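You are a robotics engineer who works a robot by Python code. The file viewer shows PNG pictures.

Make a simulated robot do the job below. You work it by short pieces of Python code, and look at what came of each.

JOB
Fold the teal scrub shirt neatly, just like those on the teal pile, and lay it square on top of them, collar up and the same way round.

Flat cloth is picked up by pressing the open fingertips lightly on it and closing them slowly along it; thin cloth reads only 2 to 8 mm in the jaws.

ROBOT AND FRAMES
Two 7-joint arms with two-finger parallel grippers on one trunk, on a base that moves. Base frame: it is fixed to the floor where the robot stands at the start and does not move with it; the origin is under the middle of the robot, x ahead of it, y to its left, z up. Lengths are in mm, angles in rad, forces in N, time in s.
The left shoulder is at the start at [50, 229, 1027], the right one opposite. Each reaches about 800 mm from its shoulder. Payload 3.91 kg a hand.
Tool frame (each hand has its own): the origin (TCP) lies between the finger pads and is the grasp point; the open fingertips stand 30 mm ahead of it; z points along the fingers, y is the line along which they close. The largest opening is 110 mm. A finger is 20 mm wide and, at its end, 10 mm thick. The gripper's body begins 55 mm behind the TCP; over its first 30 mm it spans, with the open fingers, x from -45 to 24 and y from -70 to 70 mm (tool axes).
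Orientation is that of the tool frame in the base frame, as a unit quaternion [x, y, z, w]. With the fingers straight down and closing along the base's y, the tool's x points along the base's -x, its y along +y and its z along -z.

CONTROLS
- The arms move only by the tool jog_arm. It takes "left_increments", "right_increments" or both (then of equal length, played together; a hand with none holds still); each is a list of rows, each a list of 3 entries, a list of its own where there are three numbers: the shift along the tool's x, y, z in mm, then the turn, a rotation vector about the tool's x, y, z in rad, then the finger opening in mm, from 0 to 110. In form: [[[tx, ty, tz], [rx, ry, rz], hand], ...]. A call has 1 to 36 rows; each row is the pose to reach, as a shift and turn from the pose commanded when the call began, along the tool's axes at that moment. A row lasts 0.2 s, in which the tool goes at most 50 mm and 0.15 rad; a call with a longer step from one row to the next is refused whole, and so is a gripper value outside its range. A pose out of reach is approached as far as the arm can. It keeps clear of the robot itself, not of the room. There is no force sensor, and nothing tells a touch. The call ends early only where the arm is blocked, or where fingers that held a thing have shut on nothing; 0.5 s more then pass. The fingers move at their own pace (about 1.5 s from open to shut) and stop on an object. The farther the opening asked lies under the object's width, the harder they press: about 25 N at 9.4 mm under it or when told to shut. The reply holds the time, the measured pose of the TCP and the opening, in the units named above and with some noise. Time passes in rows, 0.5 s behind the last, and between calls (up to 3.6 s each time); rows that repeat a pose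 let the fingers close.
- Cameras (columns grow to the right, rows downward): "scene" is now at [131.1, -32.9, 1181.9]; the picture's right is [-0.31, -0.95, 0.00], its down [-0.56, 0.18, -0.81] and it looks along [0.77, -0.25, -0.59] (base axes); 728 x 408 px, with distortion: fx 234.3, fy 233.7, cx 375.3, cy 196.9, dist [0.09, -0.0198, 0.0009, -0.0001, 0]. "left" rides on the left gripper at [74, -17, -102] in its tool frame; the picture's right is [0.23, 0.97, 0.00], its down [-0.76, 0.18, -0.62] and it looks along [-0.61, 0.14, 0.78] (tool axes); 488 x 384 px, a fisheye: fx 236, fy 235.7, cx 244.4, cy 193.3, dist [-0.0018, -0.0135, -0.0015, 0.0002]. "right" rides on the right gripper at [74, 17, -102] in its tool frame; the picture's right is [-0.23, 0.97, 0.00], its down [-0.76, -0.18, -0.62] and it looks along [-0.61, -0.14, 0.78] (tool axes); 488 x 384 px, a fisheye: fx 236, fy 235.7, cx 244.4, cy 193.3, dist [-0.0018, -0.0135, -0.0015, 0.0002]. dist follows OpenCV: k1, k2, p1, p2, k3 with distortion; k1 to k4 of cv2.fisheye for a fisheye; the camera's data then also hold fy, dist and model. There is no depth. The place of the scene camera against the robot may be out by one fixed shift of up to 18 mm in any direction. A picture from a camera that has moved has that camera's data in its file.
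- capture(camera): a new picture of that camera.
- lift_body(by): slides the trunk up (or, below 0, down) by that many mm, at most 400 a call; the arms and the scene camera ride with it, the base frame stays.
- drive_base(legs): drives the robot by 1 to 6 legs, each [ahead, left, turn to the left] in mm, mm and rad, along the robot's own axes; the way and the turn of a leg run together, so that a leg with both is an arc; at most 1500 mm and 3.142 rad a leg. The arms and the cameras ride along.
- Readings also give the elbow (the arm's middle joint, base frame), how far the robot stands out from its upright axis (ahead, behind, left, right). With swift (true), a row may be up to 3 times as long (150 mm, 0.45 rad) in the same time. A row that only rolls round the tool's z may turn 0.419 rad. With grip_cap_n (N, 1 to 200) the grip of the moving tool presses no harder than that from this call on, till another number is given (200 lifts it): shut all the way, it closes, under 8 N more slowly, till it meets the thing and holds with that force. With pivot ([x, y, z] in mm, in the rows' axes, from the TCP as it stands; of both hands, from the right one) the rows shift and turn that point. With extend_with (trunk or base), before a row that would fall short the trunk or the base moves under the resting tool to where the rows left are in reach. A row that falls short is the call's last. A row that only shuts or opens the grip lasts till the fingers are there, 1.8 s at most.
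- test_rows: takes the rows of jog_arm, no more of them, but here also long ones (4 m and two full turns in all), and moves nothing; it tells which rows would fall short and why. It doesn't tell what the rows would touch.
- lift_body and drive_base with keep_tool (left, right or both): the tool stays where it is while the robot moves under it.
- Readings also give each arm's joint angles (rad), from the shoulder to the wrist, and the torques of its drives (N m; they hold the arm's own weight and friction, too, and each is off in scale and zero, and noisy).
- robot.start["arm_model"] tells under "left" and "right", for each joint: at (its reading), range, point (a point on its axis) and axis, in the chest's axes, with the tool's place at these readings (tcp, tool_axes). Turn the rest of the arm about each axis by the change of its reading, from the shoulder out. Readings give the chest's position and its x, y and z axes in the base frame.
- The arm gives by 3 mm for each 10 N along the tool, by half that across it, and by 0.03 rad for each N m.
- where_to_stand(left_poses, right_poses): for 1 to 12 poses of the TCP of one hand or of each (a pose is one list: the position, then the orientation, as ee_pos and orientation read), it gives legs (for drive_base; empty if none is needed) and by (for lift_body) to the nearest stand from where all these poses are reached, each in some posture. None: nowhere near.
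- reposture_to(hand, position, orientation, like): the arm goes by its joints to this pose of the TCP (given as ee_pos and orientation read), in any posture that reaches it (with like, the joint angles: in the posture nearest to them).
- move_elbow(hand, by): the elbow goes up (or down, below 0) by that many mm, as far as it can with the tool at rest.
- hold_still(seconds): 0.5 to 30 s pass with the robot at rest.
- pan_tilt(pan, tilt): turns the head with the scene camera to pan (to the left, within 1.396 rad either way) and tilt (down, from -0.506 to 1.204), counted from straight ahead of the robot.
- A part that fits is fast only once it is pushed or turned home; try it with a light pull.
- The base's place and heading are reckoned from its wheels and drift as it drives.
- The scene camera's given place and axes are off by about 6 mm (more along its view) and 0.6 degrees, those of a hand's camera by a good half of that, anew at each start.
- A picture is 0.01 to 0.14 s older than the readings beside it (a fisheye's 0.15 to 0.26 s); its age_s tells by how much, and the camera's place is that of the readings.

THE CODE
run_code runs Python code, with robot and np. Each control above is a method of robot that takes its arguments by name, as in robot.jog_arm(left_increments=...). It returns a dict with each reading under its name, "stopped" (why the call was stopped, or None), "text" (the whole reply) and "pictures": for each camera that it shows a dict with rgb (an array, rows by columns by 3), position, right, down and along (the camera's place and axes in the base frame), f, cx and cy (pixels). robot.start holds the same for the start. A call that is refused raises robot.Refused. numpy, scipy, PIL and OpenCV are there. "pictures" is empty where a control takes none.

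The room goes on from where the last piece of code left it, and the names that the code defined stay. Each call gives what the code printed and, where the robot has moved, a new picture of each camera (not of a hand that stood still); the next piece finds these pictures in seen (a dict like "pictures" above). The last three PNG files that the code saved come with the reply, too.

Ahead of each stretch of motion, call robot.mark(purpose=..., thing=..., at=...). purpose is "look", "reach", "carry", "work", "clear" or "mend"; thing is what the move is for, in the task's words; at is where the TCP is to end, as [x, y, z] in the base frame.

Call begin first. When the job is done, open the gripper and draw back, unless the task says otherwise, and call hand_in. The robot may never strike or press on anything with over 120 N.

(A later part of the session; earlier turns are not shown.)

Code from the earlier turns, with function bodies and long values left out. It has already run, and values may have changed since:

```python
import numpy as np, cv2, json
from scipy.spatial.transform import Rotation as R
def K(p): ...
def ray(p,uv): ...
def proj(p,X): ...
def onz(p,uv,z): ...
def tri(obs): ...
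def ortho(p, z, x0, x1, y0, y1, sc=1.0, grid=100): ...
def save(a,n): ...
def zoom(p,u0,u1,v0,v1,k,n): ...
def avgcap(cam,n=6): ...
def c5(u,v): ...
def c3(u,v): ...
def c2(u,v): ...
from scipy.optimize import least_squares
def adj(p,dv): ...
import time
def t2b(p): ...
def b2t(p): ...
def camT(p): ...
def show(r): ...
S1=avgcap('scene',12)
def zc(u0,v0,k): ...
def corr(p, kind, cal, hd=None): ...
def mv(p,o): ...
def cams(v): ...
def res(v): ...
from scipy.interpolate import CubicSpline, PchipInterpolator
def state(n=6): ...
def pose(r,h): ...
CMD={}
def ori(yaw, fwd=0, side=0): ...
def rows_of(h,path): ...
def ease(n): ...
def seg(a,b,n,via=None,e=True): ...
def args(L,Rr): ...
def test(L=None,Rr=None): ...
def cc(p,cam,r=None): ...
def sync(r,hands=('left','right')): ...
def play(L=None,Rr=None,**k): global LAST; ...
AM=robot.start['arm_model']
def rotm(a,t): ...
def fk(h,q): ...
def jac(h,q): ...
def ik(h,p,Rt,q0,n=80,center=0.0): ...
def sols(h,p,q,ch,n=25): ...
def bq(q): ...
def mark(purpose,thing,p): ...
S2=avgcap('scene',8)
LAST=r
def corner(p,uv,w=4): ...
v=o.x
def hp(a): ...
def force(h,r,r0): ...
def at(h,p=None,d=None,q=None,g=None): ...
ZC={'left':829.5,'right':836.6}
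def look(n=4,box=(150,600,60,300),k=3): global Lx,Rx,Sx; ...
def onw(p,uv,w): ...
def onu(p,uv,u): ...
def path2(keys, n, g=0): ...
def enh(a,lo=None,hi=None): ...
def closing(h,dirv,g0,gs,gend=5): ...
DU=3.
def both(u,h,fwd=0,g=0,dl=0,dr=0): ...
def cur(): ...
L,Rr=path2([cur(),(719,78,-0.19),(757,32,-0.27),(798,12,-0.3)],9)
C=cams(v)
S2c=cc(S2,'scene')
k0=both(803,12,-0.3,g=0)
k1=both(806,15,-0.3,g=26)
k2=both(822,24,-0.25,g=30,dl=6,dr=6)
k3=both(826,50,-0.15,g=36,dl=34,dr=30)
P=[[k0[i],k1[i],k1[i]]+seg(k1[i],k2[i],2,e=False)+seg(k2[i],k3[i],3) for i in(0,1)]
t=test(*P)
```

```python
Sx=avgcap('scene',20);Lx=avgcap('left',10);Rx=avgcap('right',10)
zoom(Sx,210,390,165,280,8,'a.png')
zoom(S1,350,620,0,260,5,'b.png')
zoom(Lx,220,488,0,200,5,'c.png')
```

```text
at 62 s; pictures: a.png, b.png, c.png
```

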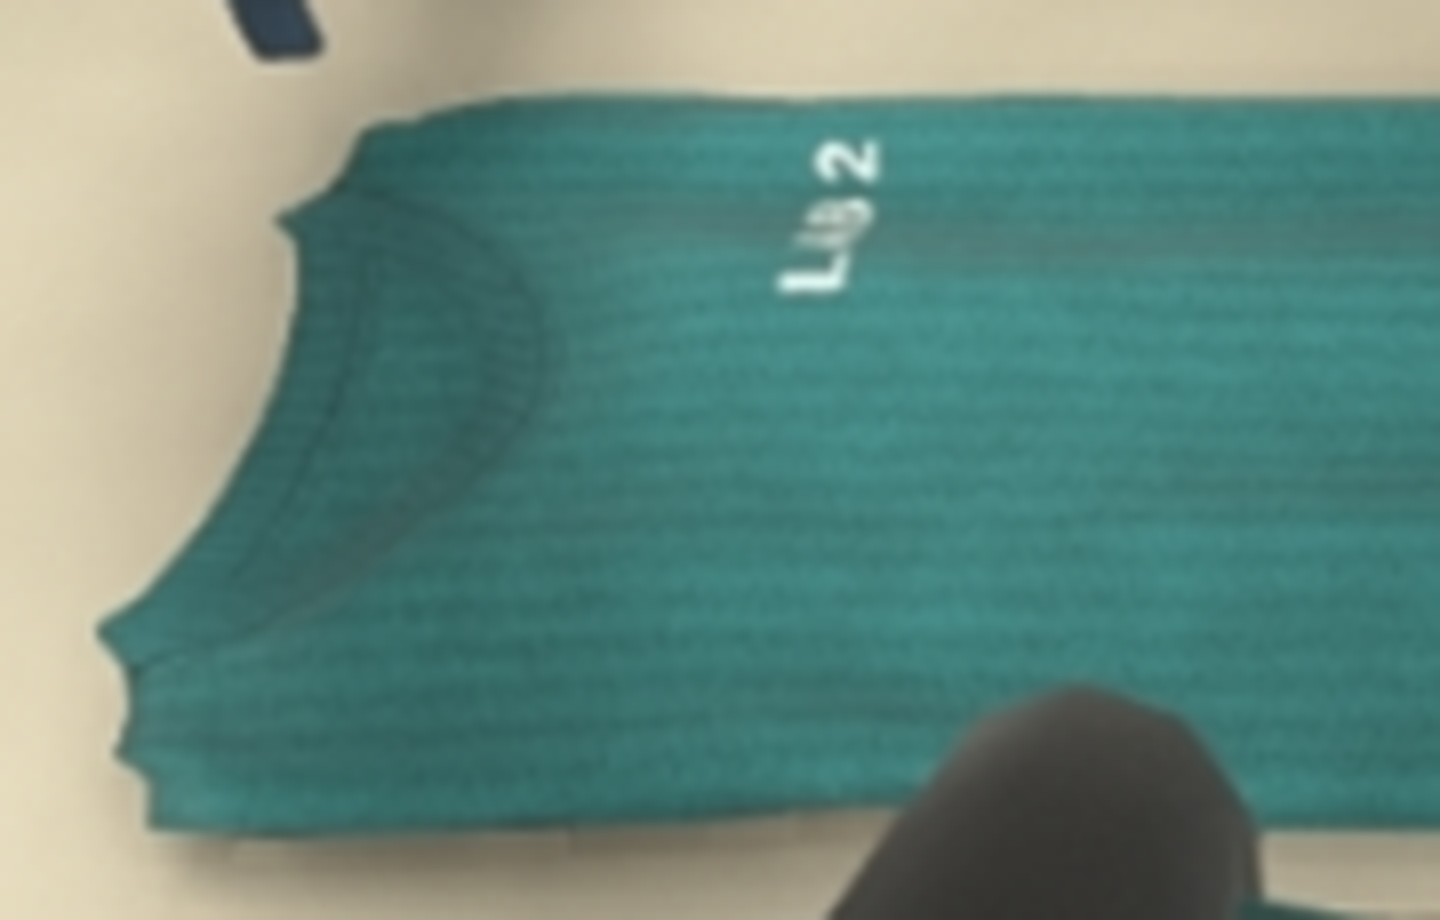

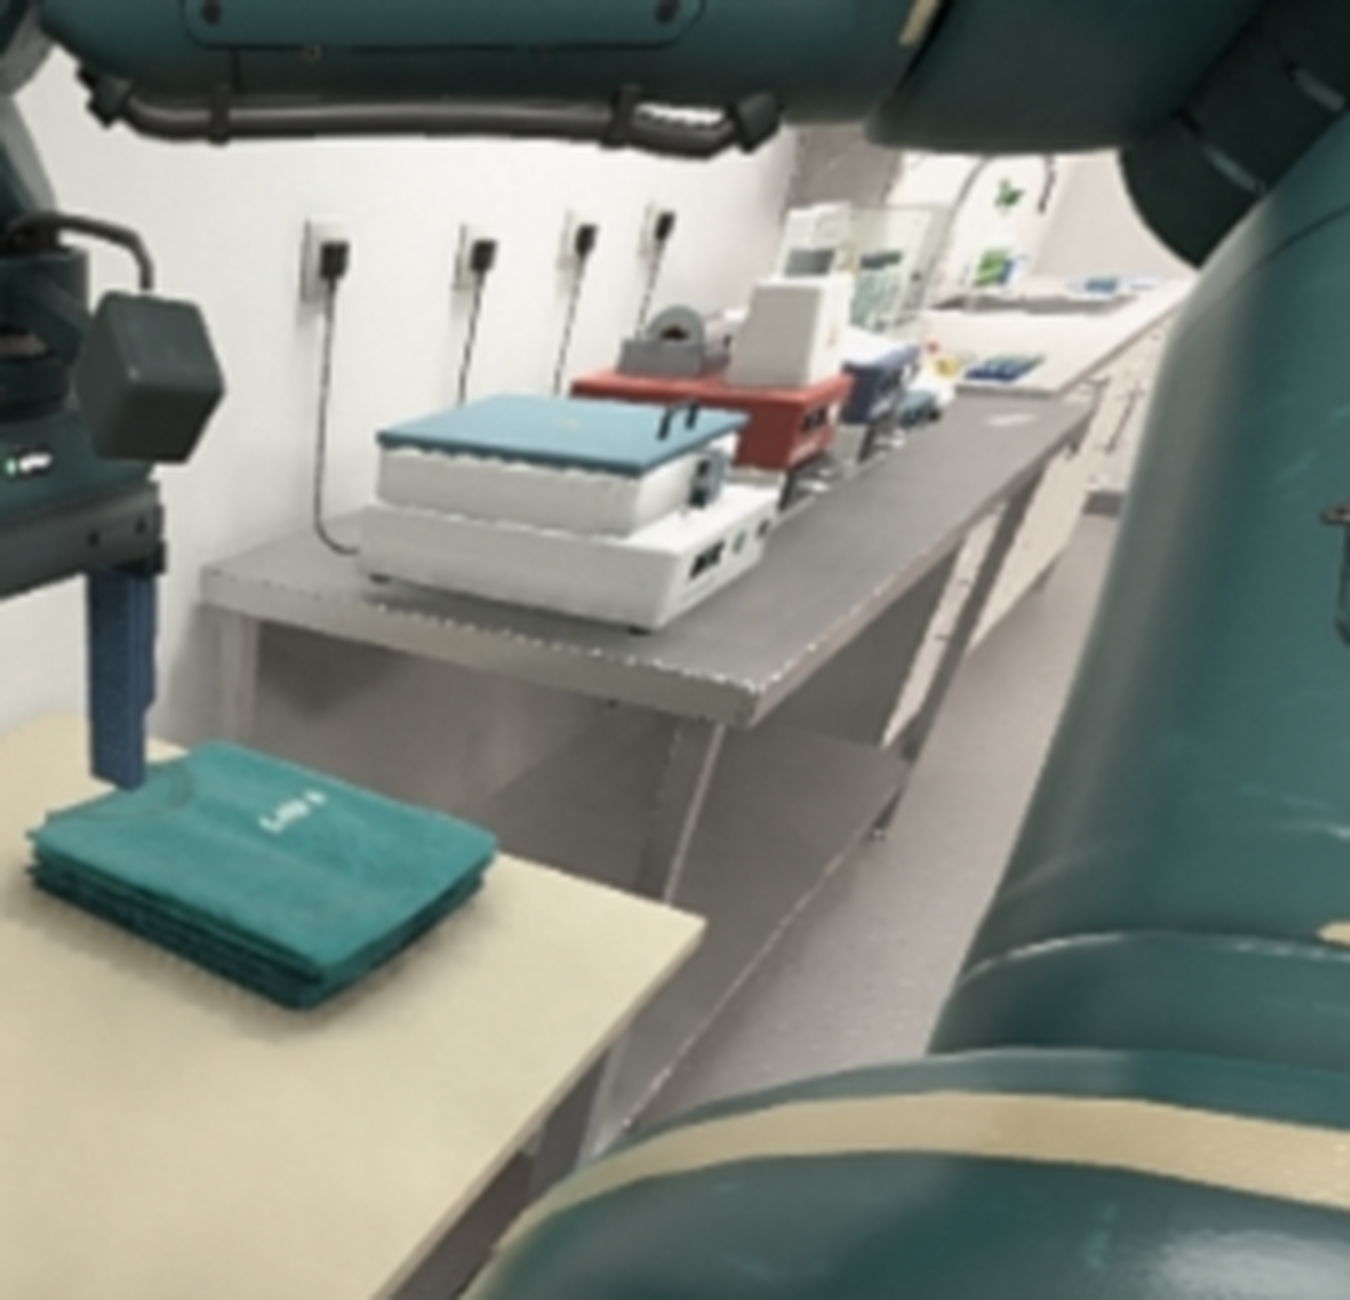

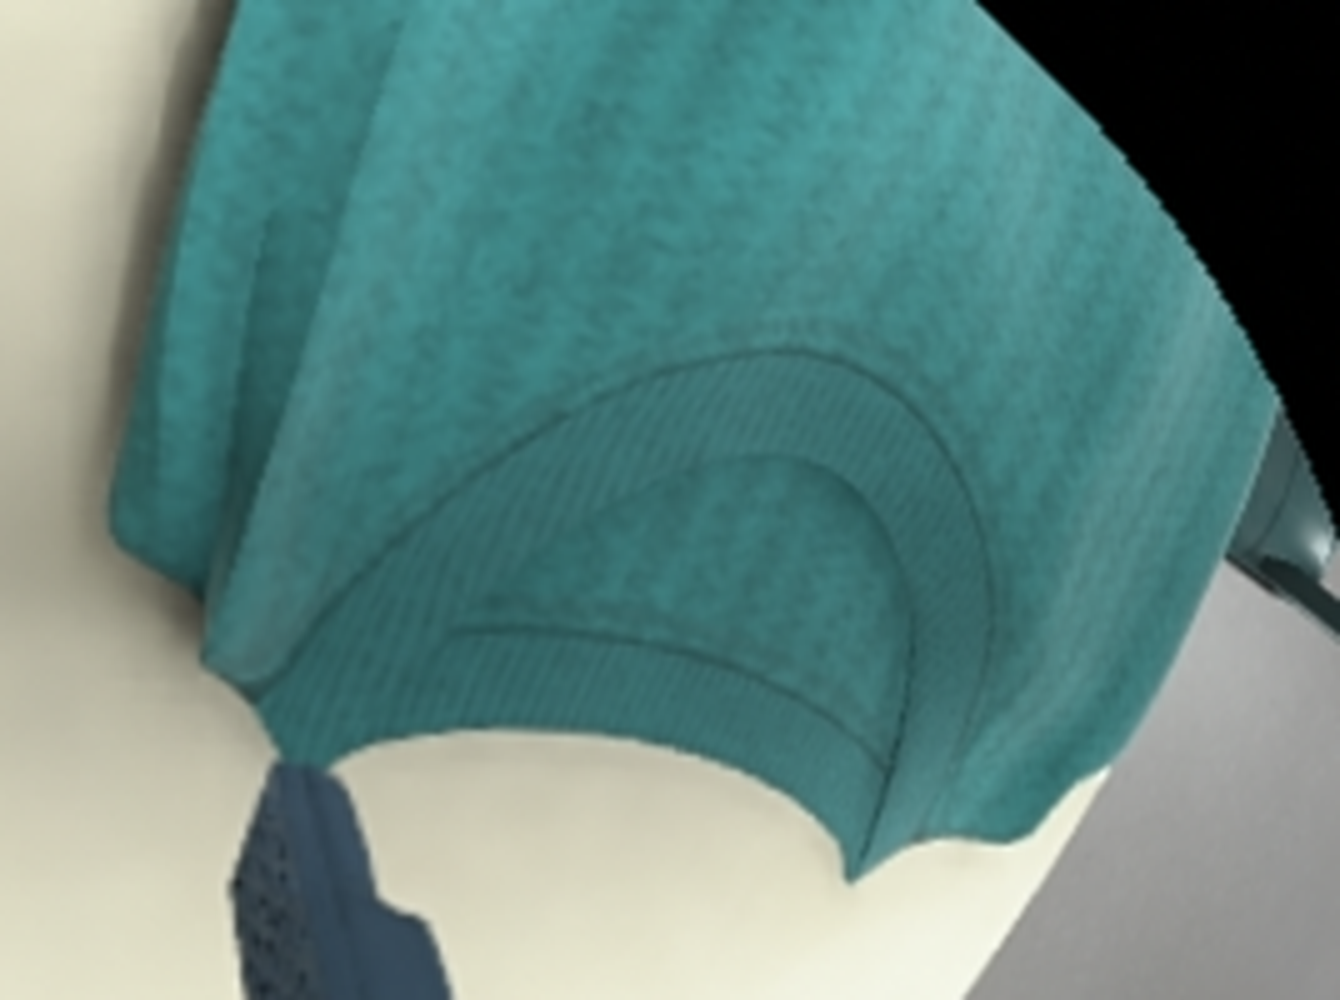

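```python
g=zc(350,0,5);P=C['S1']
bk=onu(P,g(203,570),1280)[0];print('bench back',bk,'front',onz(P,g(752,688),bk[2]),'far front',onz(P,g(1095,400),bk[2]),'device foot',onz(P,g(650,632),bk[2]),'table corner',onz(P,g(705,920),799))
dv=onz(P,g(650,632),bk[2])[0];print('device top',onw(P,g(645,470),dv[1]))
def follow(h,q,poses,ch,verbose=False):
    q=np.array(q,float);worst=0;mm=9;Q=[]
    for p in poses:
        q,e,mg,el=ik(h,p[0]-ch,p[1].as_matrix(),q,30);worst=max(worst,e);mm=min(mm,mg);Q.append(np.r_[q,el+ch])
    return q,worst,mm,np.array(Q)
ch=np.array([246,-80,1177.])
WM=-92.
gL=[np.array([570,WM,832.]),ori(np.pi),72];gR=[np.array([802,WM,839.]),ori(-np.pi),72]
for h,gp in(('left',gL),('right',gR)):
    pa=seg(CMD[h],gp,20,via=[(CMD[h][0]+gp[0])/2+[0,0,60]])
    q,w_,mm,Q=follow(h,LAST[h+'_joint angles'],pa,ch);print(h,'grasp',Q[-1].round(2),round(w_,1),round(mm,2))
    up_=[gp[0]+[0,0,335],gp[1],0]
    q,w_,mm,Q=follow(h,q,seg(gp,up_,15),ch);print(h,'lift',Q[-1].round(2),round(w_,1),round(mm,2))
```

```text
bench back [ 1280.    -1401.885   900.079] front [[  618.131 -1417.291   900.079]] far front [[  624.533 -3182.362   900.079]] device foot [[  755.59  -1517.735   900.079]] table corner [[  535.073 -1143.573   799.   ]]
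device top [[  803.589 -1517.735  1056.106]]
left grasp [   1.53    0.14   -2.05    1.86   -1.76    1.12    1.77  604.96  174.66 1156.39] 0.0 0.51
left lift [   2.08    0.25   -1.5     1.82   -1.04    1.64    1.6   561.57  207.09 1327.46] 0.0 0.37
right grasp [   1.31    0.04   -1.61    0.87   -1.74    1.36    0.86  595.4  -300.36 1094.59] 0.0 0.44
right lift [   1.85   -0.02   -1.39    0.76   -1.5     1.9     0.81  592.43 -284.32 1266.58] 0.0 0.11
at 62 s; pictures: none, as the robot has not moved
```

```python
SEP=232.
def pair(c,psi,tilt,g=0,sep=None):
    # c: midpoint of the fingertips; psi 0: ridge along u (left hand near), psi -pi/2: ridge along w (left hand at left); tilt about the ridge
    sep=sep or SEP;Rz=R.from_euler('z',psi+np.pi/2);out=[]
    for s,dz in((1,0),(-1,7.3)):
        q=Rz*ori(np.pi/2,tilt);tip=np.array(c,float)+Rz.apply([0,s*sep/2,0])+[0,0,dz]
        out.append([tip-q.apply([0,0,30]),q,g])
    return out
def pathp(keys,n,g=0,e=True):
    Kk=np.array(keys,float);d=np.r_[0,np.cumsum(np.linalg.norm(np.diff(Kk*[1,1,1,330,330],axis=0),axis=1))];d/=d[-1]
    f=PchipInterpolator(d,Kk);P=[pair(f(t)[:3],f(t)[3],f(t)[4],g) for t in (ease(n) if e else np.arange(1,n+1)/n)]
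    return [p[0] for p in P],[p[1] for p in P]
print([p[0] for p in pair([686,WM,802],0,0)],pair([686,WM,802],0,0)[0][1].as_matrix().round(2))
q0={'left':[1.53,0.14,-2.05,1.86,-1.76,1.12,1.77],'right':[1.31,0.04,-1.61,0.87,-1.74,1.36,0.86]}
hp_=-np.pi/2
for T in(0.8,1.0,1.15):
  for dzs in(0,-100):
    for ub in(246,206):
        A=pathp([(686,WM,802,0,0),(680,WM,1150,0,0)],15)
        B=pathp([(680,WM,1150,0,0),(760,-80,1195,hp_,0.5)],15)
        Cc=pathp([(760,-80,1195,hp_,0.5),(1040,-80,1190,hp_,T),(1045,-80,1135,hp_,T),(990,-80,1125,hp_,T),(730,-80,862,hp_,T)],40)
        s=''
        for i,h in enumerate(('left','right')):
            q,w1,m1,Q1=follow(h,q0[h],A[i]+B[i],np.array([246,-80,1177.]))
            q,w2,m2,Q2=follow(h,q,Cc[i],np.array([ub,-80,1177.+dzs]))
            s+=f' | {h} err {w1:.0f} {w2:.0f} mg {m1:.2f} {m2:.2f} end {Q2[-1].round(1).tolist()}'
        print(T,dzs,ub,s)
```

```text
[array([570., -92., 832.]), array([802. , -92. , 839.3])] [[ 1. -0.  0.]
 [-0. -1.  0.]
 [-0.  0. -1.]]
0.8 0 246  | left err 0 1163 mg 0.08 0.00 end [3.0, -0.4, -1.0, 0.0, -1.3, 2.0, -3.0, 333.9, 12.2, 1453.4] | right err 0 960 mg 0.09 0.00 end [2.9, -0.4, -1.6, 0.0, -1.8, 1.4, -3.0, 354.6, -169.5, 1448.3]
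0.8 0 206  | left err 0 915 mg 0.08 0.00 end [1.1, -0.4, -1.5, 0.0, -1.4, 0.9, -3.0, 504.6, 9.5, 1053.3] | right err 0 826 mg 0.09 0.00 end [1.9, 0.2, -2.6, 2.0, -2.6, 1.0, -2.4, 547.2, -370.1, 1266.4]
0.8 -100 246  | left err 0 1039 mg 0.08 0.00 end [2.9, -0.4, -1.6, 0.0, -1.8, 1.9, -3.0, 353.8, 9.5, 1348.5] | right err 0 50 mg 0.09 0.00 end [1.2, 0.7, -1.4, 2.2, -2.6, 1.6, 3.0, 531.5, -492.1, 990.3]
0.8 -100 206  | left err 0 985 mg 0.08 0.00 end [2.4, -0.4, -2.0, 0.0, -2.0, 1.7, -3.0, 446.0, 10.7, 1280.3] | right err 0 1058 mg 0.09 0.00 end [1.8, -0.4, -1.5, 0.0, -1.5, 1.5, -3.0, 524.7, -169.5, 1146.5]
1.0 0 246  | left err 0 11 mg 0.08 0.00 end [1.8, 0.2, -2.6, 2.1, -2.9, 1.3, 1.0, 598.0, 205.5, 1223.4] | right err 0 129 mg 0.09 0.00 end [0.9, 0.7, -1.5, 2.2, -2.9, 1.4, 3.0, 492.2, -495.3, 1024.4]
1.0 0 206  | left err 0 1047 mg 0.08 0.00 end [1.9, -0.4, -2.0, 0.0, -2.0, 1.4, -3.0, 522.8, 11.2, 1256.7] | right err 0 103 mg 0.09 0.00 end [1.0, 0.7, -1.5, 2.0, -2.9, 1.3, 3.0, 465.0, -486.3, 1030.7]
1.0 -100 246  | left err 0 1084 mg 0.08 0.00 end [3.0, -0.4, -1.1, 0.0, -1.8, 1.7, -3.0, 336.2, 11.0, 1352.5] | right err 0 946 mg 0.09 0.00 end [2.2, 0.2, -2.6, 2.3, -2.6, 1.2, -2.2, 555.3, -359.1, 1240.5]
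1.0 -100 206  | left err 0 838 mg 0.08 0.00 end [2.5, -0.4, -1.3, 0.0, -1.2, 2.0, -3.0, 418.6, 10.1, 1302.4] | right err 0 847 mg 0.09 0.00 end [2.2, 0.2, -2.6, 2.2, -2.6, 1.1, -2.3, 518.1, -369.0, 1232.6]
1.15 0 246  | left err 0 35 mg 0.08 0.00 end [1.7, 0.1, -2.6, 2.1, -2.9, 1.5, 1.1, 603.9, 177.2, 1207.3] | right err 0 214 mg 0.09 0.00 end [0.9, 0.7, -1.6, 2.2, -2.9, 1.4, 3.0, 481.2, -502.0, 1019.1]
1.15 0 206  | left err 0 35 mg 0.08 0.00 end [1.7, 0.2, -2.6, 2.0, -2.9, 1.4, 1.0, 562.7, 185.6, 1211.0] | right err 0 186 mg 0.09 0.00 end [0.9, 0.7, -1.6, 2.1, -2.9, 1.3, 3.0, 451.5, -491.9, 1019.4]
1.15 -100 246  | left err 0 8 mg 0.08 0.00 end [1.9, 0.3, -2.4, 2.3, -2.9, 1.5, 0.8, 579.1, 242.2, 1165.0] | right err 0 122 mg 0.09 0.00 end [1.1, 0.7, -1.6, 2.3, -2.9, 1.6, 3.0, 513.9, -501.1, 966.9]
1.15 -100 206  | left err 0 1012 mg 0.08 0.00 end [3.0, -0.4, -1.5, 0.0, -1.5, 2.0, -3.0, 303.0, 9.4, 1350.6] | right err 0 711 mg 0.09 0.00 end [2.1, 0.2, -2.6, 2.2, -2.8, 1.3, -2.2, 532.4, -367.2, 1206.3]
at 62 s; pictures: none, as the robot has not moved
```

```python
def ikb(h,p,Rt,q0,wl=0.02):
    rg=np.array(AM[h]['range']);mid=rg.mean(1);half=(rg[:,1]-rg[:,0])/2;q0=np.clip(np.array(q0,float),rg[:,0]+1e-3,rg[:,1]-1e-3)
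    def f(q):
        pp,Rm,_,_=fk(h,q);return np.r_[(pp-p)/100,3*R.from_matrix(Rm@Rt.T).as_rotvec(),0.01*(q-q0),wl*((q-mid)/half)**8]
    def J(q):
        Jm,_,_,_=jac(h,q);return np.vstack([Jm[:3]/100,3*Jm[3:],0.01*np.eye(7),np.diag(wl*8*((q-mid)/half)**7/half)])
    q=least_squares(f,q0,J,bounds=(rg[:,0],rg[:,1]),max_nfev=25).x
    pp,Rm,P,_=fk(h,q);return q,np.linalg.norm(np.r_[pp-p,300*R.from_matrix(Rm@Rt.T).as_rotvec()]),np.minimum(q-rg[:,0],rg[:,1]-q),P[3]
def follow(h,q,poses,ch,wl=0.02):
    worst=0;mm=np.full(7,9.);Q=[]
    for p in poses:
        q,e,mg,el=ikb(h,p[0]-ch,p[1].as_matrix(),q,wl);worst=max(worst,e);mm=np.minimum(mm,mg);Q.append(np.r_[q,el+ch])
    return q,worst,mm,np.array(Q)
RYAW=-np.pi/2
def pair(c,psi,tilt,g=0,sep=None):
    sep=sep or SEP;Rz=R.from_euler('z',psi+np.pi/2);out=[]
    for s,dz,yw in((1,0,np.pi/2),(-1,7.3,RYAW)):
        q=Rz*ori(yw,tilt);tip=np.array(c,float)+Rz.apply([0,s*sep/2,0])+[0,0,dz]
        out.append([tip-q.apply([0,0,30]),q,g])
    return out
def flip(q): q=np.array(q,float);q[4]+=np.pi;q[5]*=-1;q[6]+=np.pi*(-1 if q[6]>0 else 1);return q
t0=time.time()
for name,RYAW,qq in(('as is, cams in',-np.pi/2,{'left':q0['left'],'right':[1.31,0.04,-1.61,0.87,-1.74,1.36,-2.28]}),('flipped, right cam out',np.pi/2,{'left':flip(q0['left']),'right':flip(q0['right'])})):
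  for T,ub,zs in((0.8,246,1177),(1.0,246,1177),(1.0,246,1120),(1.15,226,1120)):
        A=pathp([(686,WM,802,0,0),(680,WM,1150,0,0)],5)
        B=pathp([(680,WM,1150,0,0),(760,-80,1195,hp_,0.6)],6)
        Cc=pathp([(760,-80,1195,hp_,0.6),(1020,-80,1190,hp_,T),(1025,-80,1135,hp_,T),(980,-80,1125,hp_,T),(730,-80,862,hp_,T)],16)
        print(name,T,ub,zs)
        for i,h in enumerate(('left','right')):
            q,w1,m1,Q1=follow(h,qq[h],A[i]+B[i],np.array([246,-80,1177.]))
            q,w2,m2,Q2=follow(h,q,Cc[i],np.array([ub,-80,zs]))
            print(f'   {h} err {w1:.0f} {w2:.0f} mg {m1.min():.2f}@{m1.argmin()+1} {m2.min():.2f}@{m2.argmin()+1} end {Q2[-1].round(1).tolist()}')
print(time.time()-t0)
```

```text
as is, cams in 0.8 246 1177
   left err 0 0 mg 0.38@6 0.13@5 end [1.6, 0.5, -2.2, 2.1, -2.7, 1.3, 0.4, 571.6, 292.3, 1172.4]
   right err 0 0 mg 0.28@6 0.14@5 end [1.6, 0.5, -2.2, 2.1, -2.7, 1.3, 0.4, 570.2, -454.9, 1175.4]
as is, cams in 1.0 246 1177
   left err 0 4 mg 0.38@6 0.00@3 end [1.8, 0.2, -2.6, 2.1, -2.9, 1.3, 0.9, 598.1, 203.8, 1224.4]
   right err 0 2 mg 0.28@6 0.00@5 end [1.8, 0.2, -2.6, 2.1, -2.9, 1.3, 0.9, 596.6, -366.4, 1230.3]
as is, cams in 1.0 246 1120
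   left err 0 0 mg 0.38@6 0.02@5 end [1.8, 0.4, -2.3, 2.2, -2.8, 1.4, 0.7, 578.3, 270.3, 1166.2]
   right err 0 0 mg 0.28@6 0.04@5 end [1.8, 0.5, -2.3, 2.2, -2.8, 1.4, 0.6, 576.1, -434.1, 1169.0]
as is, cams in 1.15 226 1120
   left err 0 8 mg 0.38@6 0.00@3 end [1.9, 0.2, -2.6, 2.2, -2.9, 1.4, 1.0, 571.9, 196.9, 1201.8]
   right err 0 5 mg 0.28@6 0.00@3 end [1.9, 0.2, -2.6, 2.2, -2.9, 1.4, 1.0, 569.7, -359.5, 1207.9]
flipped, right cam out 0.8 246 1177
   left err 85 112 mg 0.00@7 0.00@3 end [1.6, 0.5, -2.2, 2.1, 0.4, -1.2, -2.6, 575.6, 284.2, 1184.9]
   right err 0 0 mg 0.27@6 0.39@4 end [1.3, 0.7, -1.9, 2.1, 0.3, -1.4, 0.2, 544.8, -482.5, 1109.8]
flipped, right cam out 1.0 246 1177
   left err 85 78 mg 0.00@7 0.00@3 end [1.5, 0.5, -2.2, 2.1, 0.1, -1.4, -2.6, 570.8, 289.4, 1140.6]
   right err 0 0 mg 0.27@6 0.36@4 end [1.2, 0.7, -1.9, 2.1, 0.0, -1.4, 0.2, 534.2, -482.5, 1078.7]
flipped, right cam out 1.0 246 1120
   left err 85 107 mg 0.00@7 0.00@3 end [1.7, 0.5, -2.2, 2.2, 0.3, -1.4, -2.6, 571.6, 291.4, 1137.3]
   right err 0 0 mg 0.27@6 0.27@4 end [1.4, 0.7, -1.9, 2.2, 0.2, -1.5, 0.2, 546.7, -485.4, 1069.8]
flipped, right cam out 1.15 226 1120
   left err 85 105 mg 0.00@7 0.00@3 end [1.6, 0.5, -2.2, 2.2, 0.1, -1.5, -2.6, 552.0, 291.2, 1109.2]
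   right err 0 0 mg 0.27@6 0.33@4 end [1.3, 0.7, -1.9, 2.2, -0.1, -1.5, 0.2, 520.4, -484.6, 1043.1]
5.30408501625061
at 62 s; pictures: none, as the robot has not moved
```

```python
RYAW=-np.pi/2;SEP=234.
pre=pair([689,WM,799.5+48],0,0,72)
print(pre[0][0],pre[1][0],pre[1][1].as_matrix().round(2))
L=seg(CMD['left'],pre[0],16,via=[[690,90,905]]);Rr=seg(CMD['right'],pre[1],16,via=[[815,-270,908]])
t=test(L,Rr)
if 'every row' in t['text']:
    mark('reach','teal scrub shirt',pre[0][0]);r=play(L,Rr);look(box=(200,560,60,310),k=4)
    print(r['left_joint torques'],r['right_joint torques'])
```

```text
[572.  -92.  877.5] [806.  -92.  884.8] [[-1.  0.  0.]
 [ 0.  1.  0.]
 [ 0.  0. -1.]]
every row is in reach
stopped None t 65.3 base [234.1, -113.6, -0.15] chest [232.0, -115.1, 1178.0] out [600.0, 300.0, 330.0, 300.0]
left [571.4 -92.2 877.9] z [-0. -0. -1.] y [ 0. -1.  0.] w 71.8 q [ 1.62  0.18 -1.99  1.93 -1.67  1.17  1.77] el [ 607.  183. 1186.]
right [805.4 -92.6 883.7] z [-0. -0. -1.] y [ 0.  1. -0.] w 70.5 q [ 1.4   0.04 -1.63  0.91 -1.66  1.41 -2.27] el [ 601. -307. 1123.]
[12.61, 0.12, 5.97, 0.47, -0.19, 0.02, 0.07] [13.93, -0.95, 4.49, 0.0, -0.09, -0.12, 0.07]
at 65 s; pictures: scene, right, left, a.png, b.png, c.png
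```

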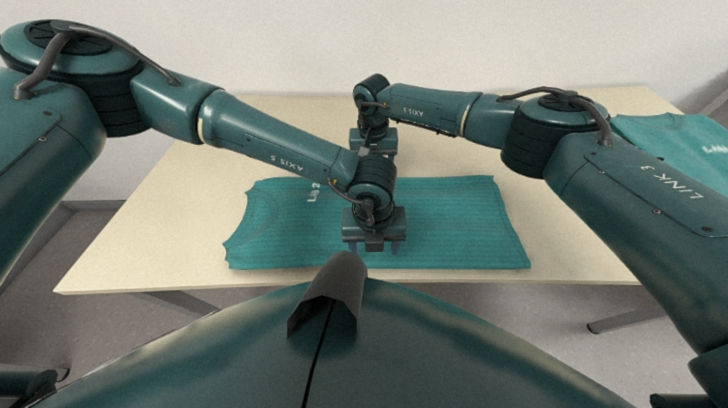

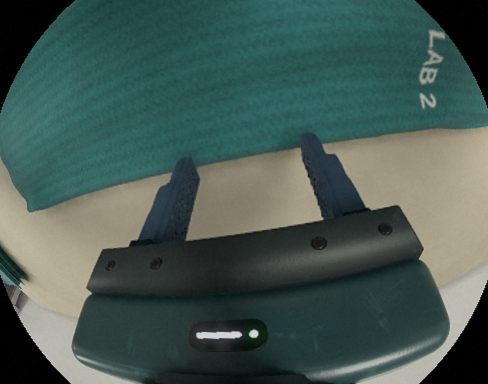

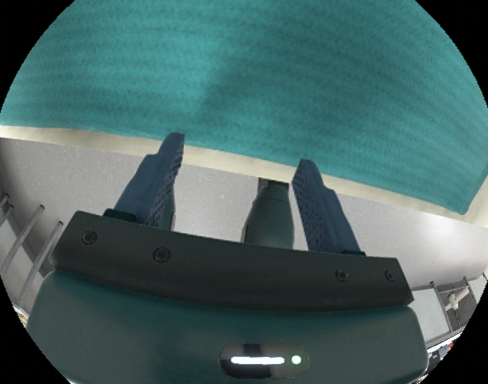

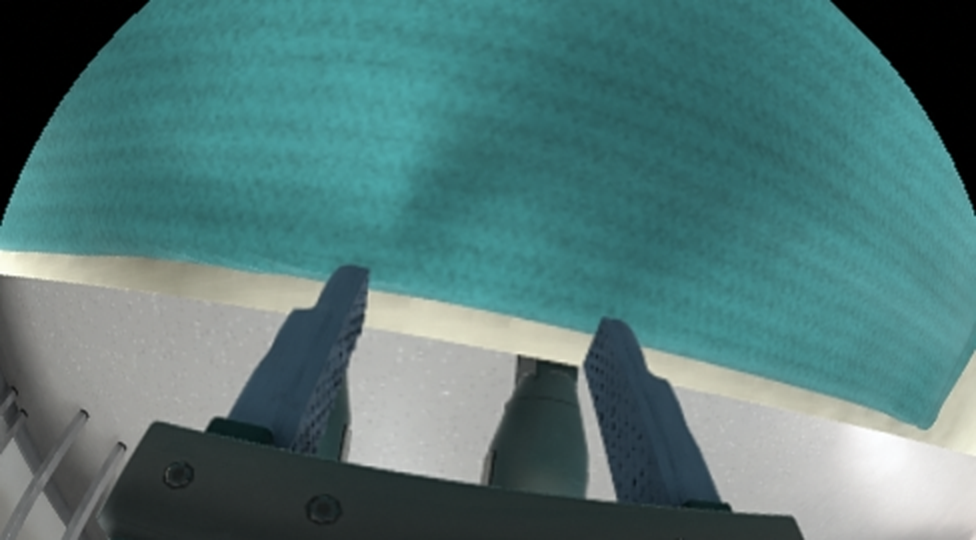

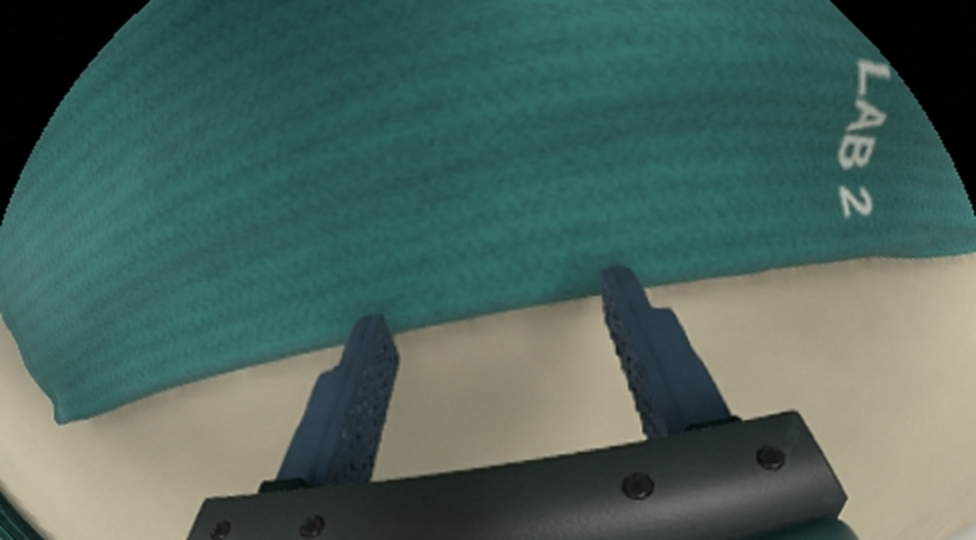

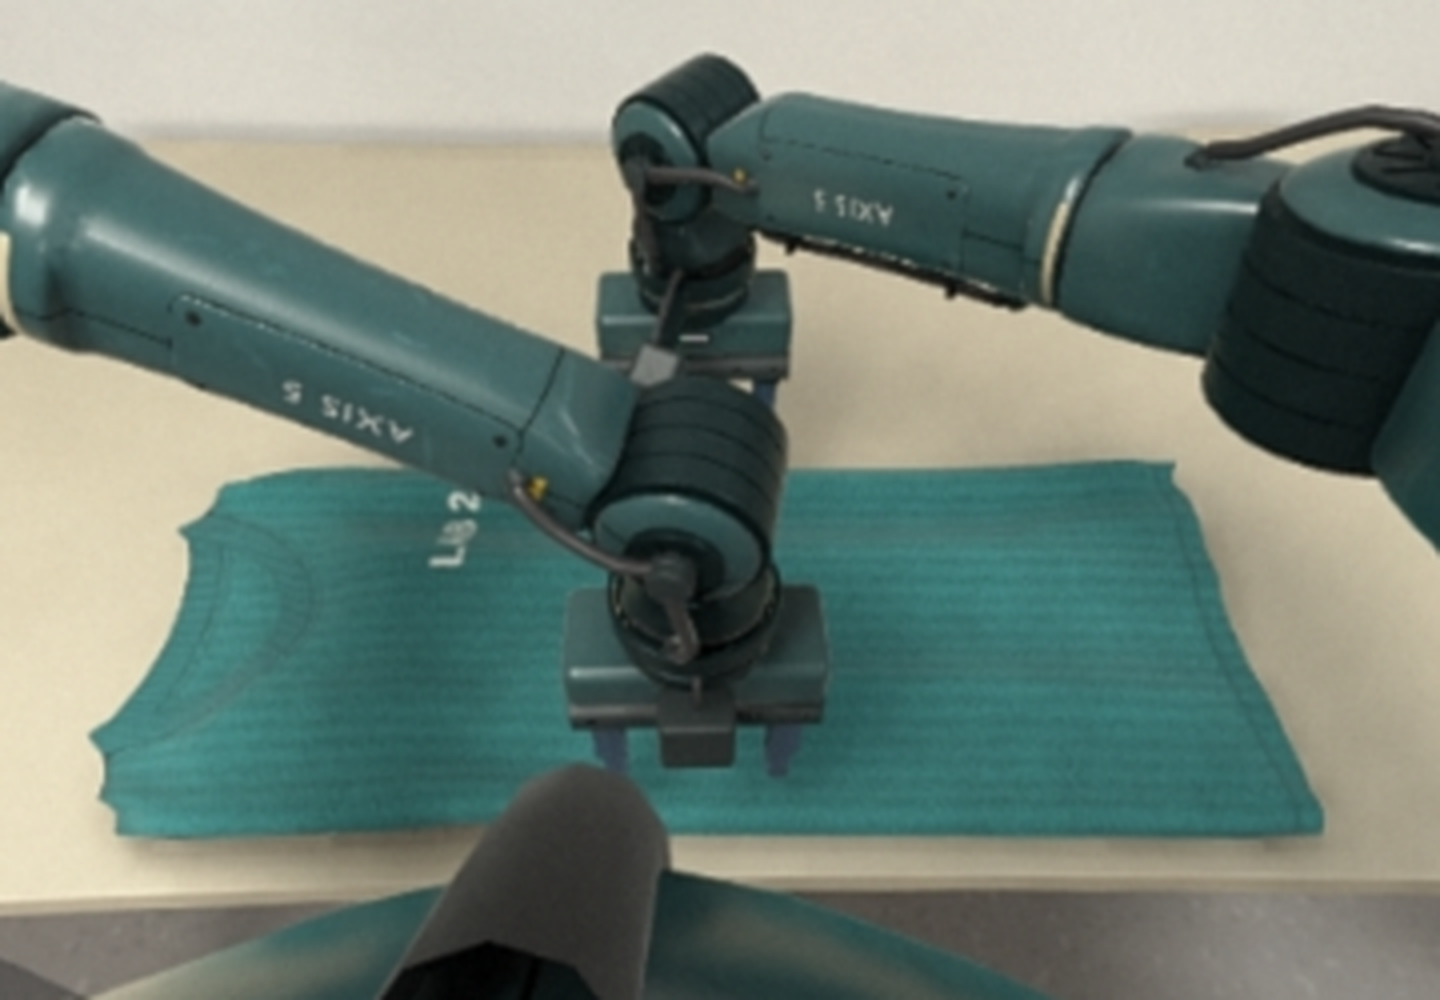

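```python
Sc=cc(Sx,'scene');Lc=cc(Lx,'left');Rc=cc(Rx,'right')
def h2(u,v): return [u/2-.5,v/2-.5]
for z in(805,812,820):
    print(z,'near',onz(Lc,[h2(400,291),h2(480,307),h2(570,325)],z).round().tolist(),'corner',onz(Lc,h2(928,430),z).round())
    print(z,'far',onz(Rc,[h2(410,329),h2(500,312),h2(590,296)],z+7).round().tolist(),'corner',onz(Rc,h2(60,424),z+7).round())
print('table edge',onz(Lc,[h2(400,334),h2(500,352)],798))
s4=zc(200,60,4)
print(tri([(Lc,h2(928,430)),(Sc,s4(1322,830))]),tri([(Rc,h2(60,424)),(Sc,s4(1175,464))]),tri([(Rc,h2(860,62)),(Sc,s4(463,563))]))
```

```text
805 near [[548.0, -60.0, 805.0], [548.0, -94.0, 805.0], [549.0, -134.0, 805.0]] corner [[ 546. -459.  805.]]
805 far [[826.0, -137.0, 812.0], [826.0, -97.0, 812.0], [826.0, -59.0, 812.0]] corner [[ 829. -440.  812.]]
812 near [[552.0, -61.0, 812.0], [551.0, -93.0, 812.0], [552.0, -132.0, 812.0]] corner [[ 550. -444.  812.]]
812 far [[822.0, -134.0, 819.0], [822.0, -96.0, 819.0], [822.0, -60.0, 819.0]] corner [[ 825. -425.  819.]]
820 near [[556.0, -61.0, 820.0], [556.0, -93.0, 820.0], [557.0, -129.0, 820.0]] corner [[ 554. -426.  820.]]
820 far [[817.0, -132.0, 827.0], [818.0, -95.0, 827.0], [818.0, -60.0, 827.0]] corner [[ 820. -408.  827.]]
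table edge [[ 522.09   -62.759  798.   ]
 [ 522.887 -109.599  798.   ]]
(array([ 553.29 , -419.375,  820.453]), [array([-1.9,  0.2]), array([ 0.7, -1.5])]) (array([ 824.598, -434.305,  810.873]), [array([ 0.2, -3. ]), array([ 0.4, -1.6])]) (array([728.561,  61.983, 825.371]), [array([-3.4, -2.4]), array([-0.9, -0.9])])
at 65 s; pictures: none, as the robot has not moved
```

```python
rfree=LAST;SEP=238.
gp=pair([687,WM,797.],0,0,72)
L=seg(CMD['left'],gp[0],6);Rr=seg(CMD['right'],gp[1],6)
mark('reach','teal scrub shirt',gp[0][0]);r=play(L,Rr)
for h in('left','right'): print(force(h,r,rfree),r[h+'_joint torques'])
look(box=(200,560,120,310),k=4)
```

```text
stopped None t 66.9 base [234.0, -113.6, -0.148] chest [230.7, -114.4, 1180.1] out [600.0, 300.0, 320.0, 300.0]
left [567.8 -92.1 831.8] z [ 0.   -0.01 -1.  ] y [ 0.   -1.    0.01] w 71.8 q [ 1.54  0.14 -2.07  1.87 -1.77  1.1   1.79] el [ 607.  172. 1160.]
right [805.3 -92.2 838.2] z [ 0.  0. -1.] y [0. 1. 0.] w 70.3 q [ 1.32  0.   -1.66  0.81 -1.7   1.33 -2.31] el [ 595. -293. 1101.]
[ 1.3  2.3 11.3] [9.42, -1.26, 3.17, 0.49, -0.13, -0.31, 0.04]
[1.8 1.5 6.6] [10.21, 0.03, 1.96, 0.34, -0.09, -0.03, 0.08]
at 67 s; pictures: scene, right, left, a.png, b.png, c.png
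```

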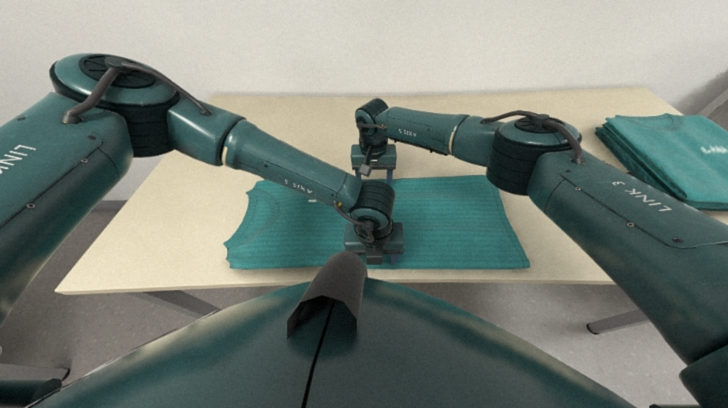

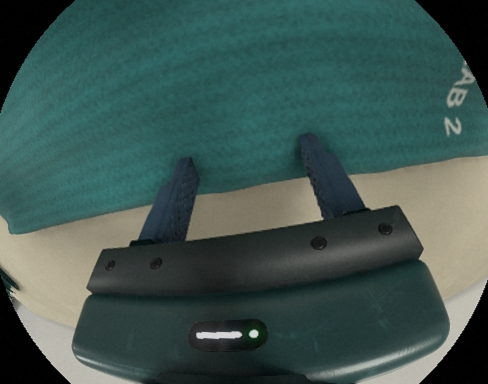

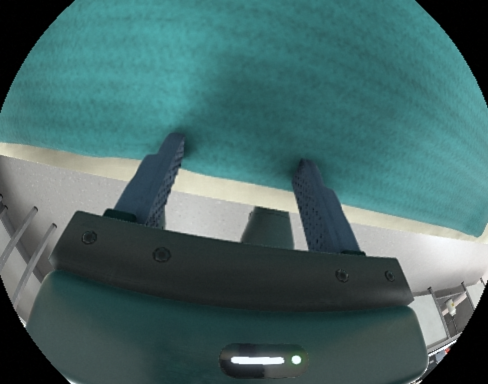

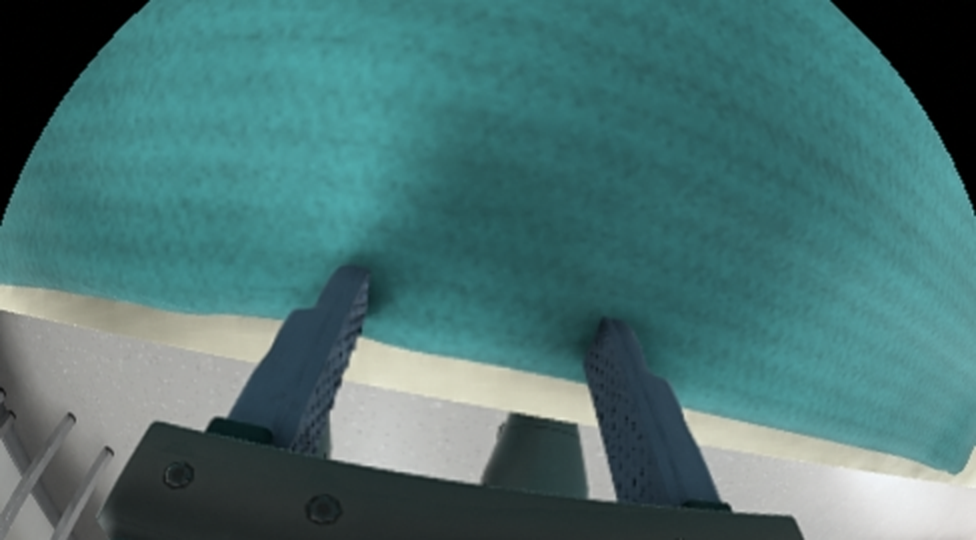

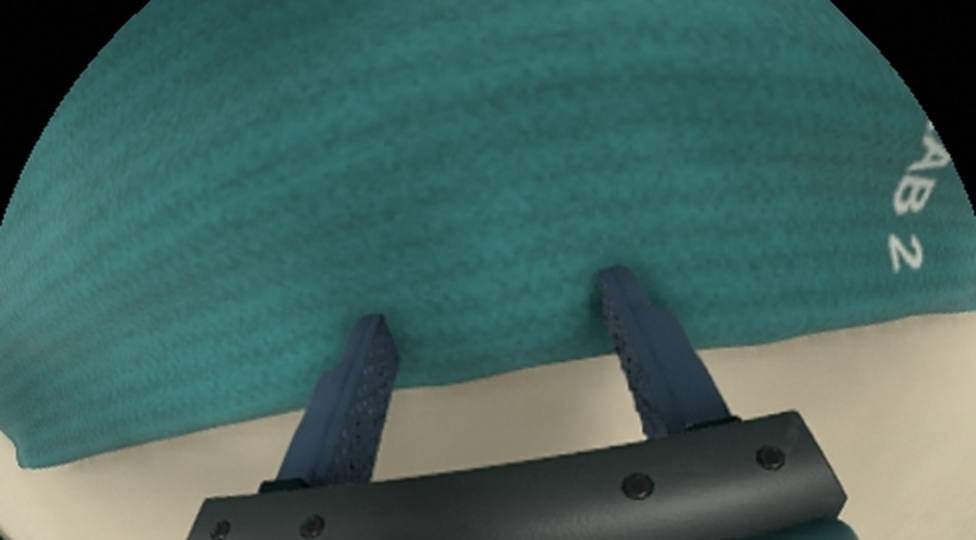

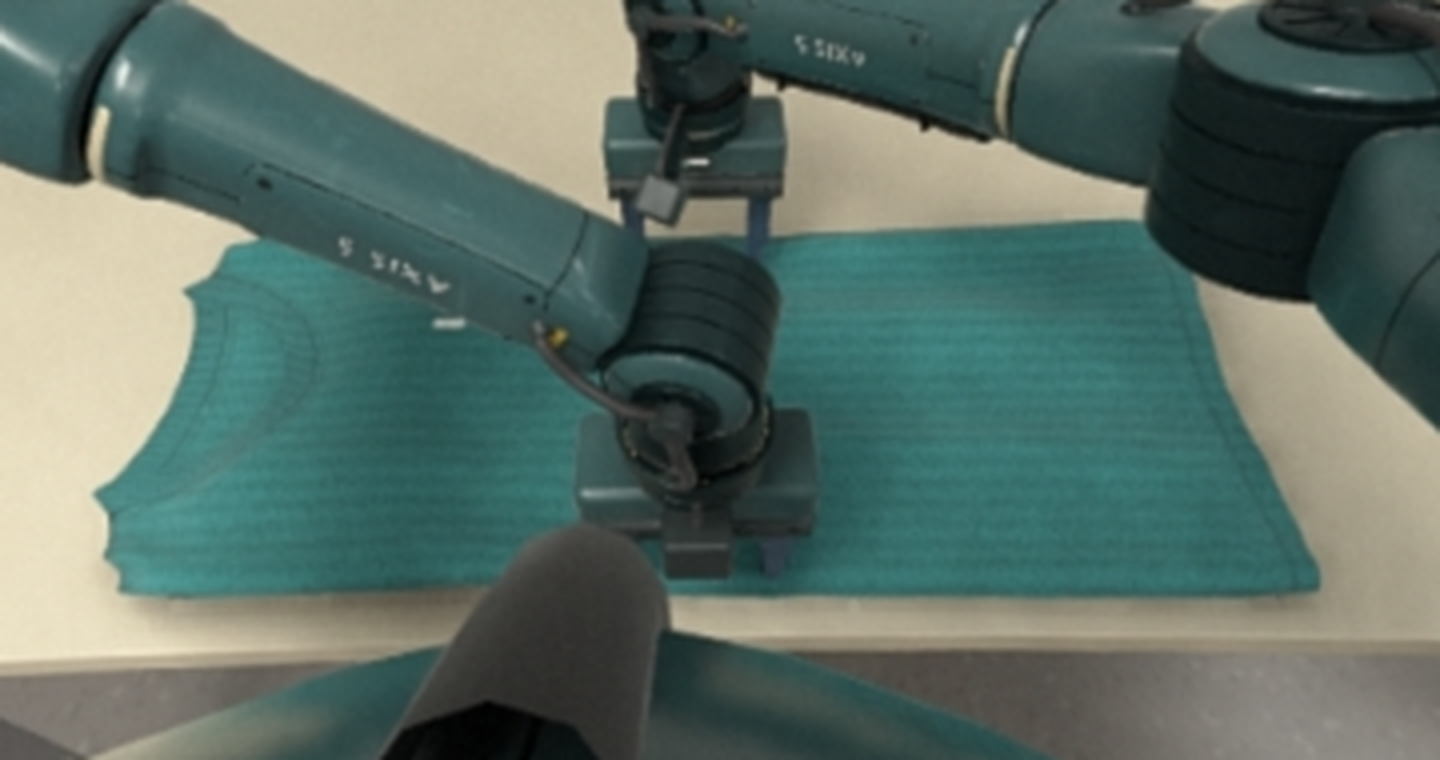

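```python
gs=[65,58,51,44,37,30,23,16,0,0]
L=[at('left',g=g) for g in gs];Rr=[at('right',d=[0,0,-1],g=g) for g in gs]
mark('work','teal scrub shirt',CMD['left'][0])
r=play(L,Rr)
for h in('left','right'): print(force(h,r,rfree))
look(box=(200,560,120,310),k=4)
```

```text
stopped None t 71.0 base [234.1, -113.7, -0.15] chest [230.6, -114.7, 1179.6] out [600.0, 300.0, 320.0, 300.0]
left [567.5 -93.1 832.2] z [ 0.01 -0.   -1.  ] y [ 0. -1.  0.] w 7.8 q [ 1.54  0.14 -2.07  1.87 -1.77  1.11  1.8 ] el [ 607.  172. 1159.]
right [805.5 -92.7 838.4] z [ 0.  0. -1.] y [0. 1. 0.] w 6.8 q [ 1.32  0.   -1.66  0.81 -1.7   1.33 -2.32] el [ 595. -293. 1100.]
[ 1.7 -0.1 10.8]
[ 2.2 -0.5  8.6]
at 71 s; pictures: scene, right, left, a.png, b.png, c.png
```

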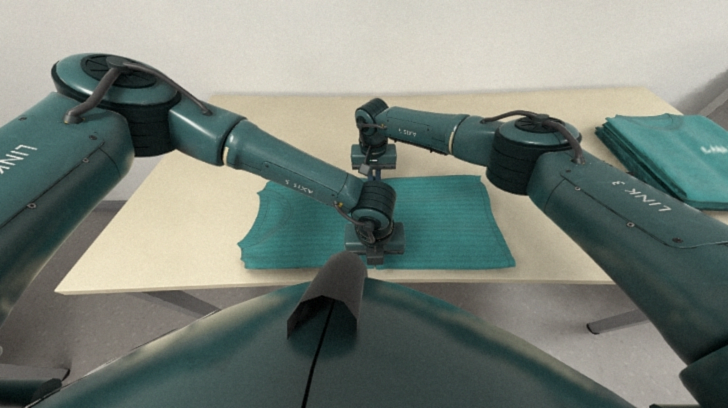

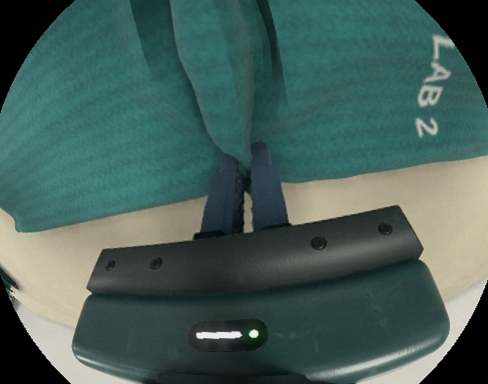

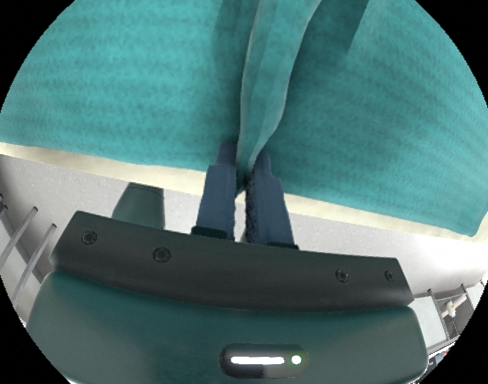

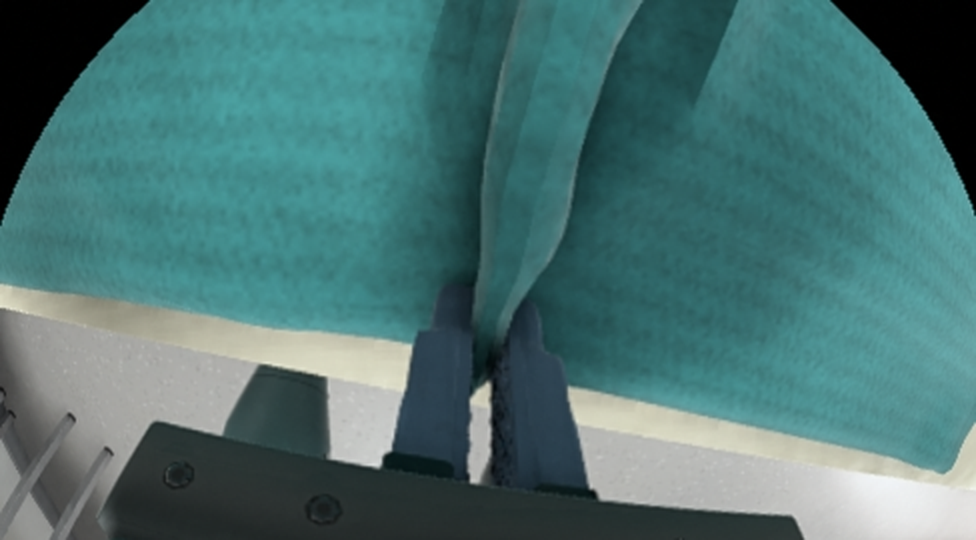

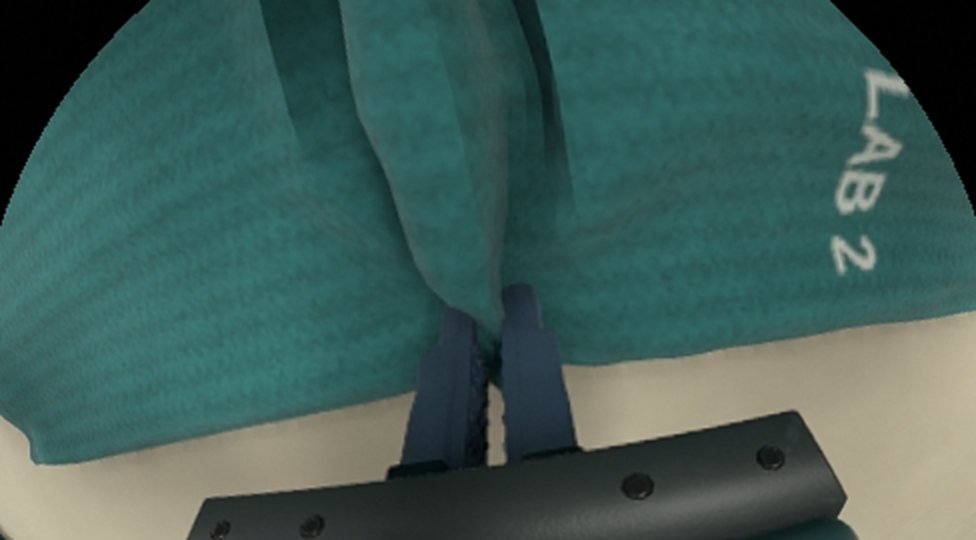

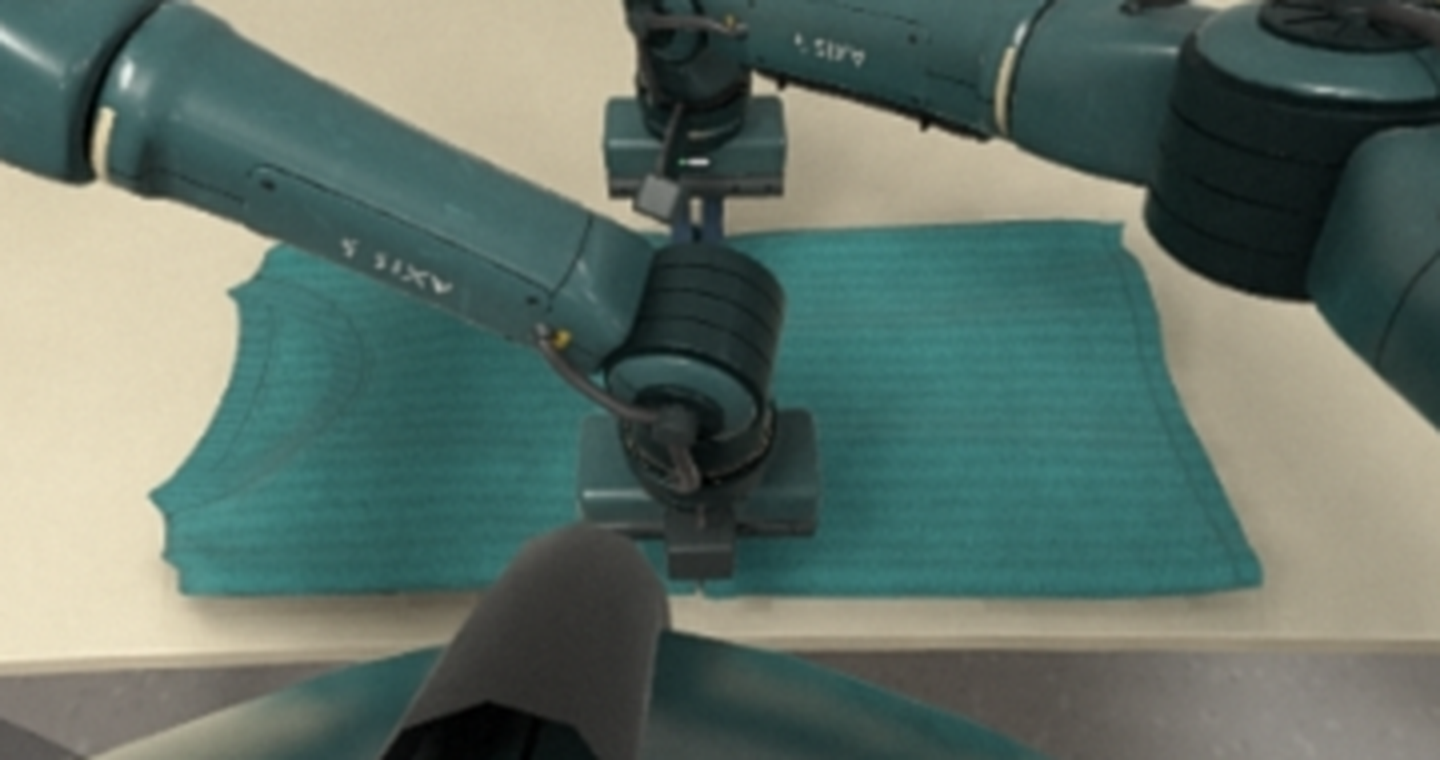

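```python
SEP=240.
L,Rr=pathp([(687,WM,797,0,0),(690,WM,930,0,0)],8)
L2,R2_=pathp([(690,WM,930,0,0),(694,WM,1150,0,0),(730,-80,1195,hp_/2,0.15),(760,-80,1200,hp_,0.5)],26)
t=test(L+L2,Rr+R2_)
mark('work','teal scrub shirt',L[-1][0]);r=play(L,Rr);look(box=(200,560,100,310),k=4)
```

```text
every row is in reach
stopped None t 73.0 base [234.0, -113.6, -0.15] chest [232.2, -114.8, 1174.9] out [610.0, 300.0, 340.0, 300.0]
left [569.9 -91.8 960. ] z [ 0.  0. -1.] y [ 0. -1. -0.] w 7.6 q [ 1.78  0.22 -1.85  2.   -1.47  1.28  1.75] el [ 599.  195. 1235.]
right [809.4 -92.3 966.3] z [-0.   -0.01 -1.  ] y [-0.    1.   -0.01] w 6.5 q [ 1.54  0.06 -1.57  0.96 -1.6   1.55 -2.26] el [ 605. -311. 1164.]
at 73 s; pictures: scene, right, left, a.png, b.png, c.png
```

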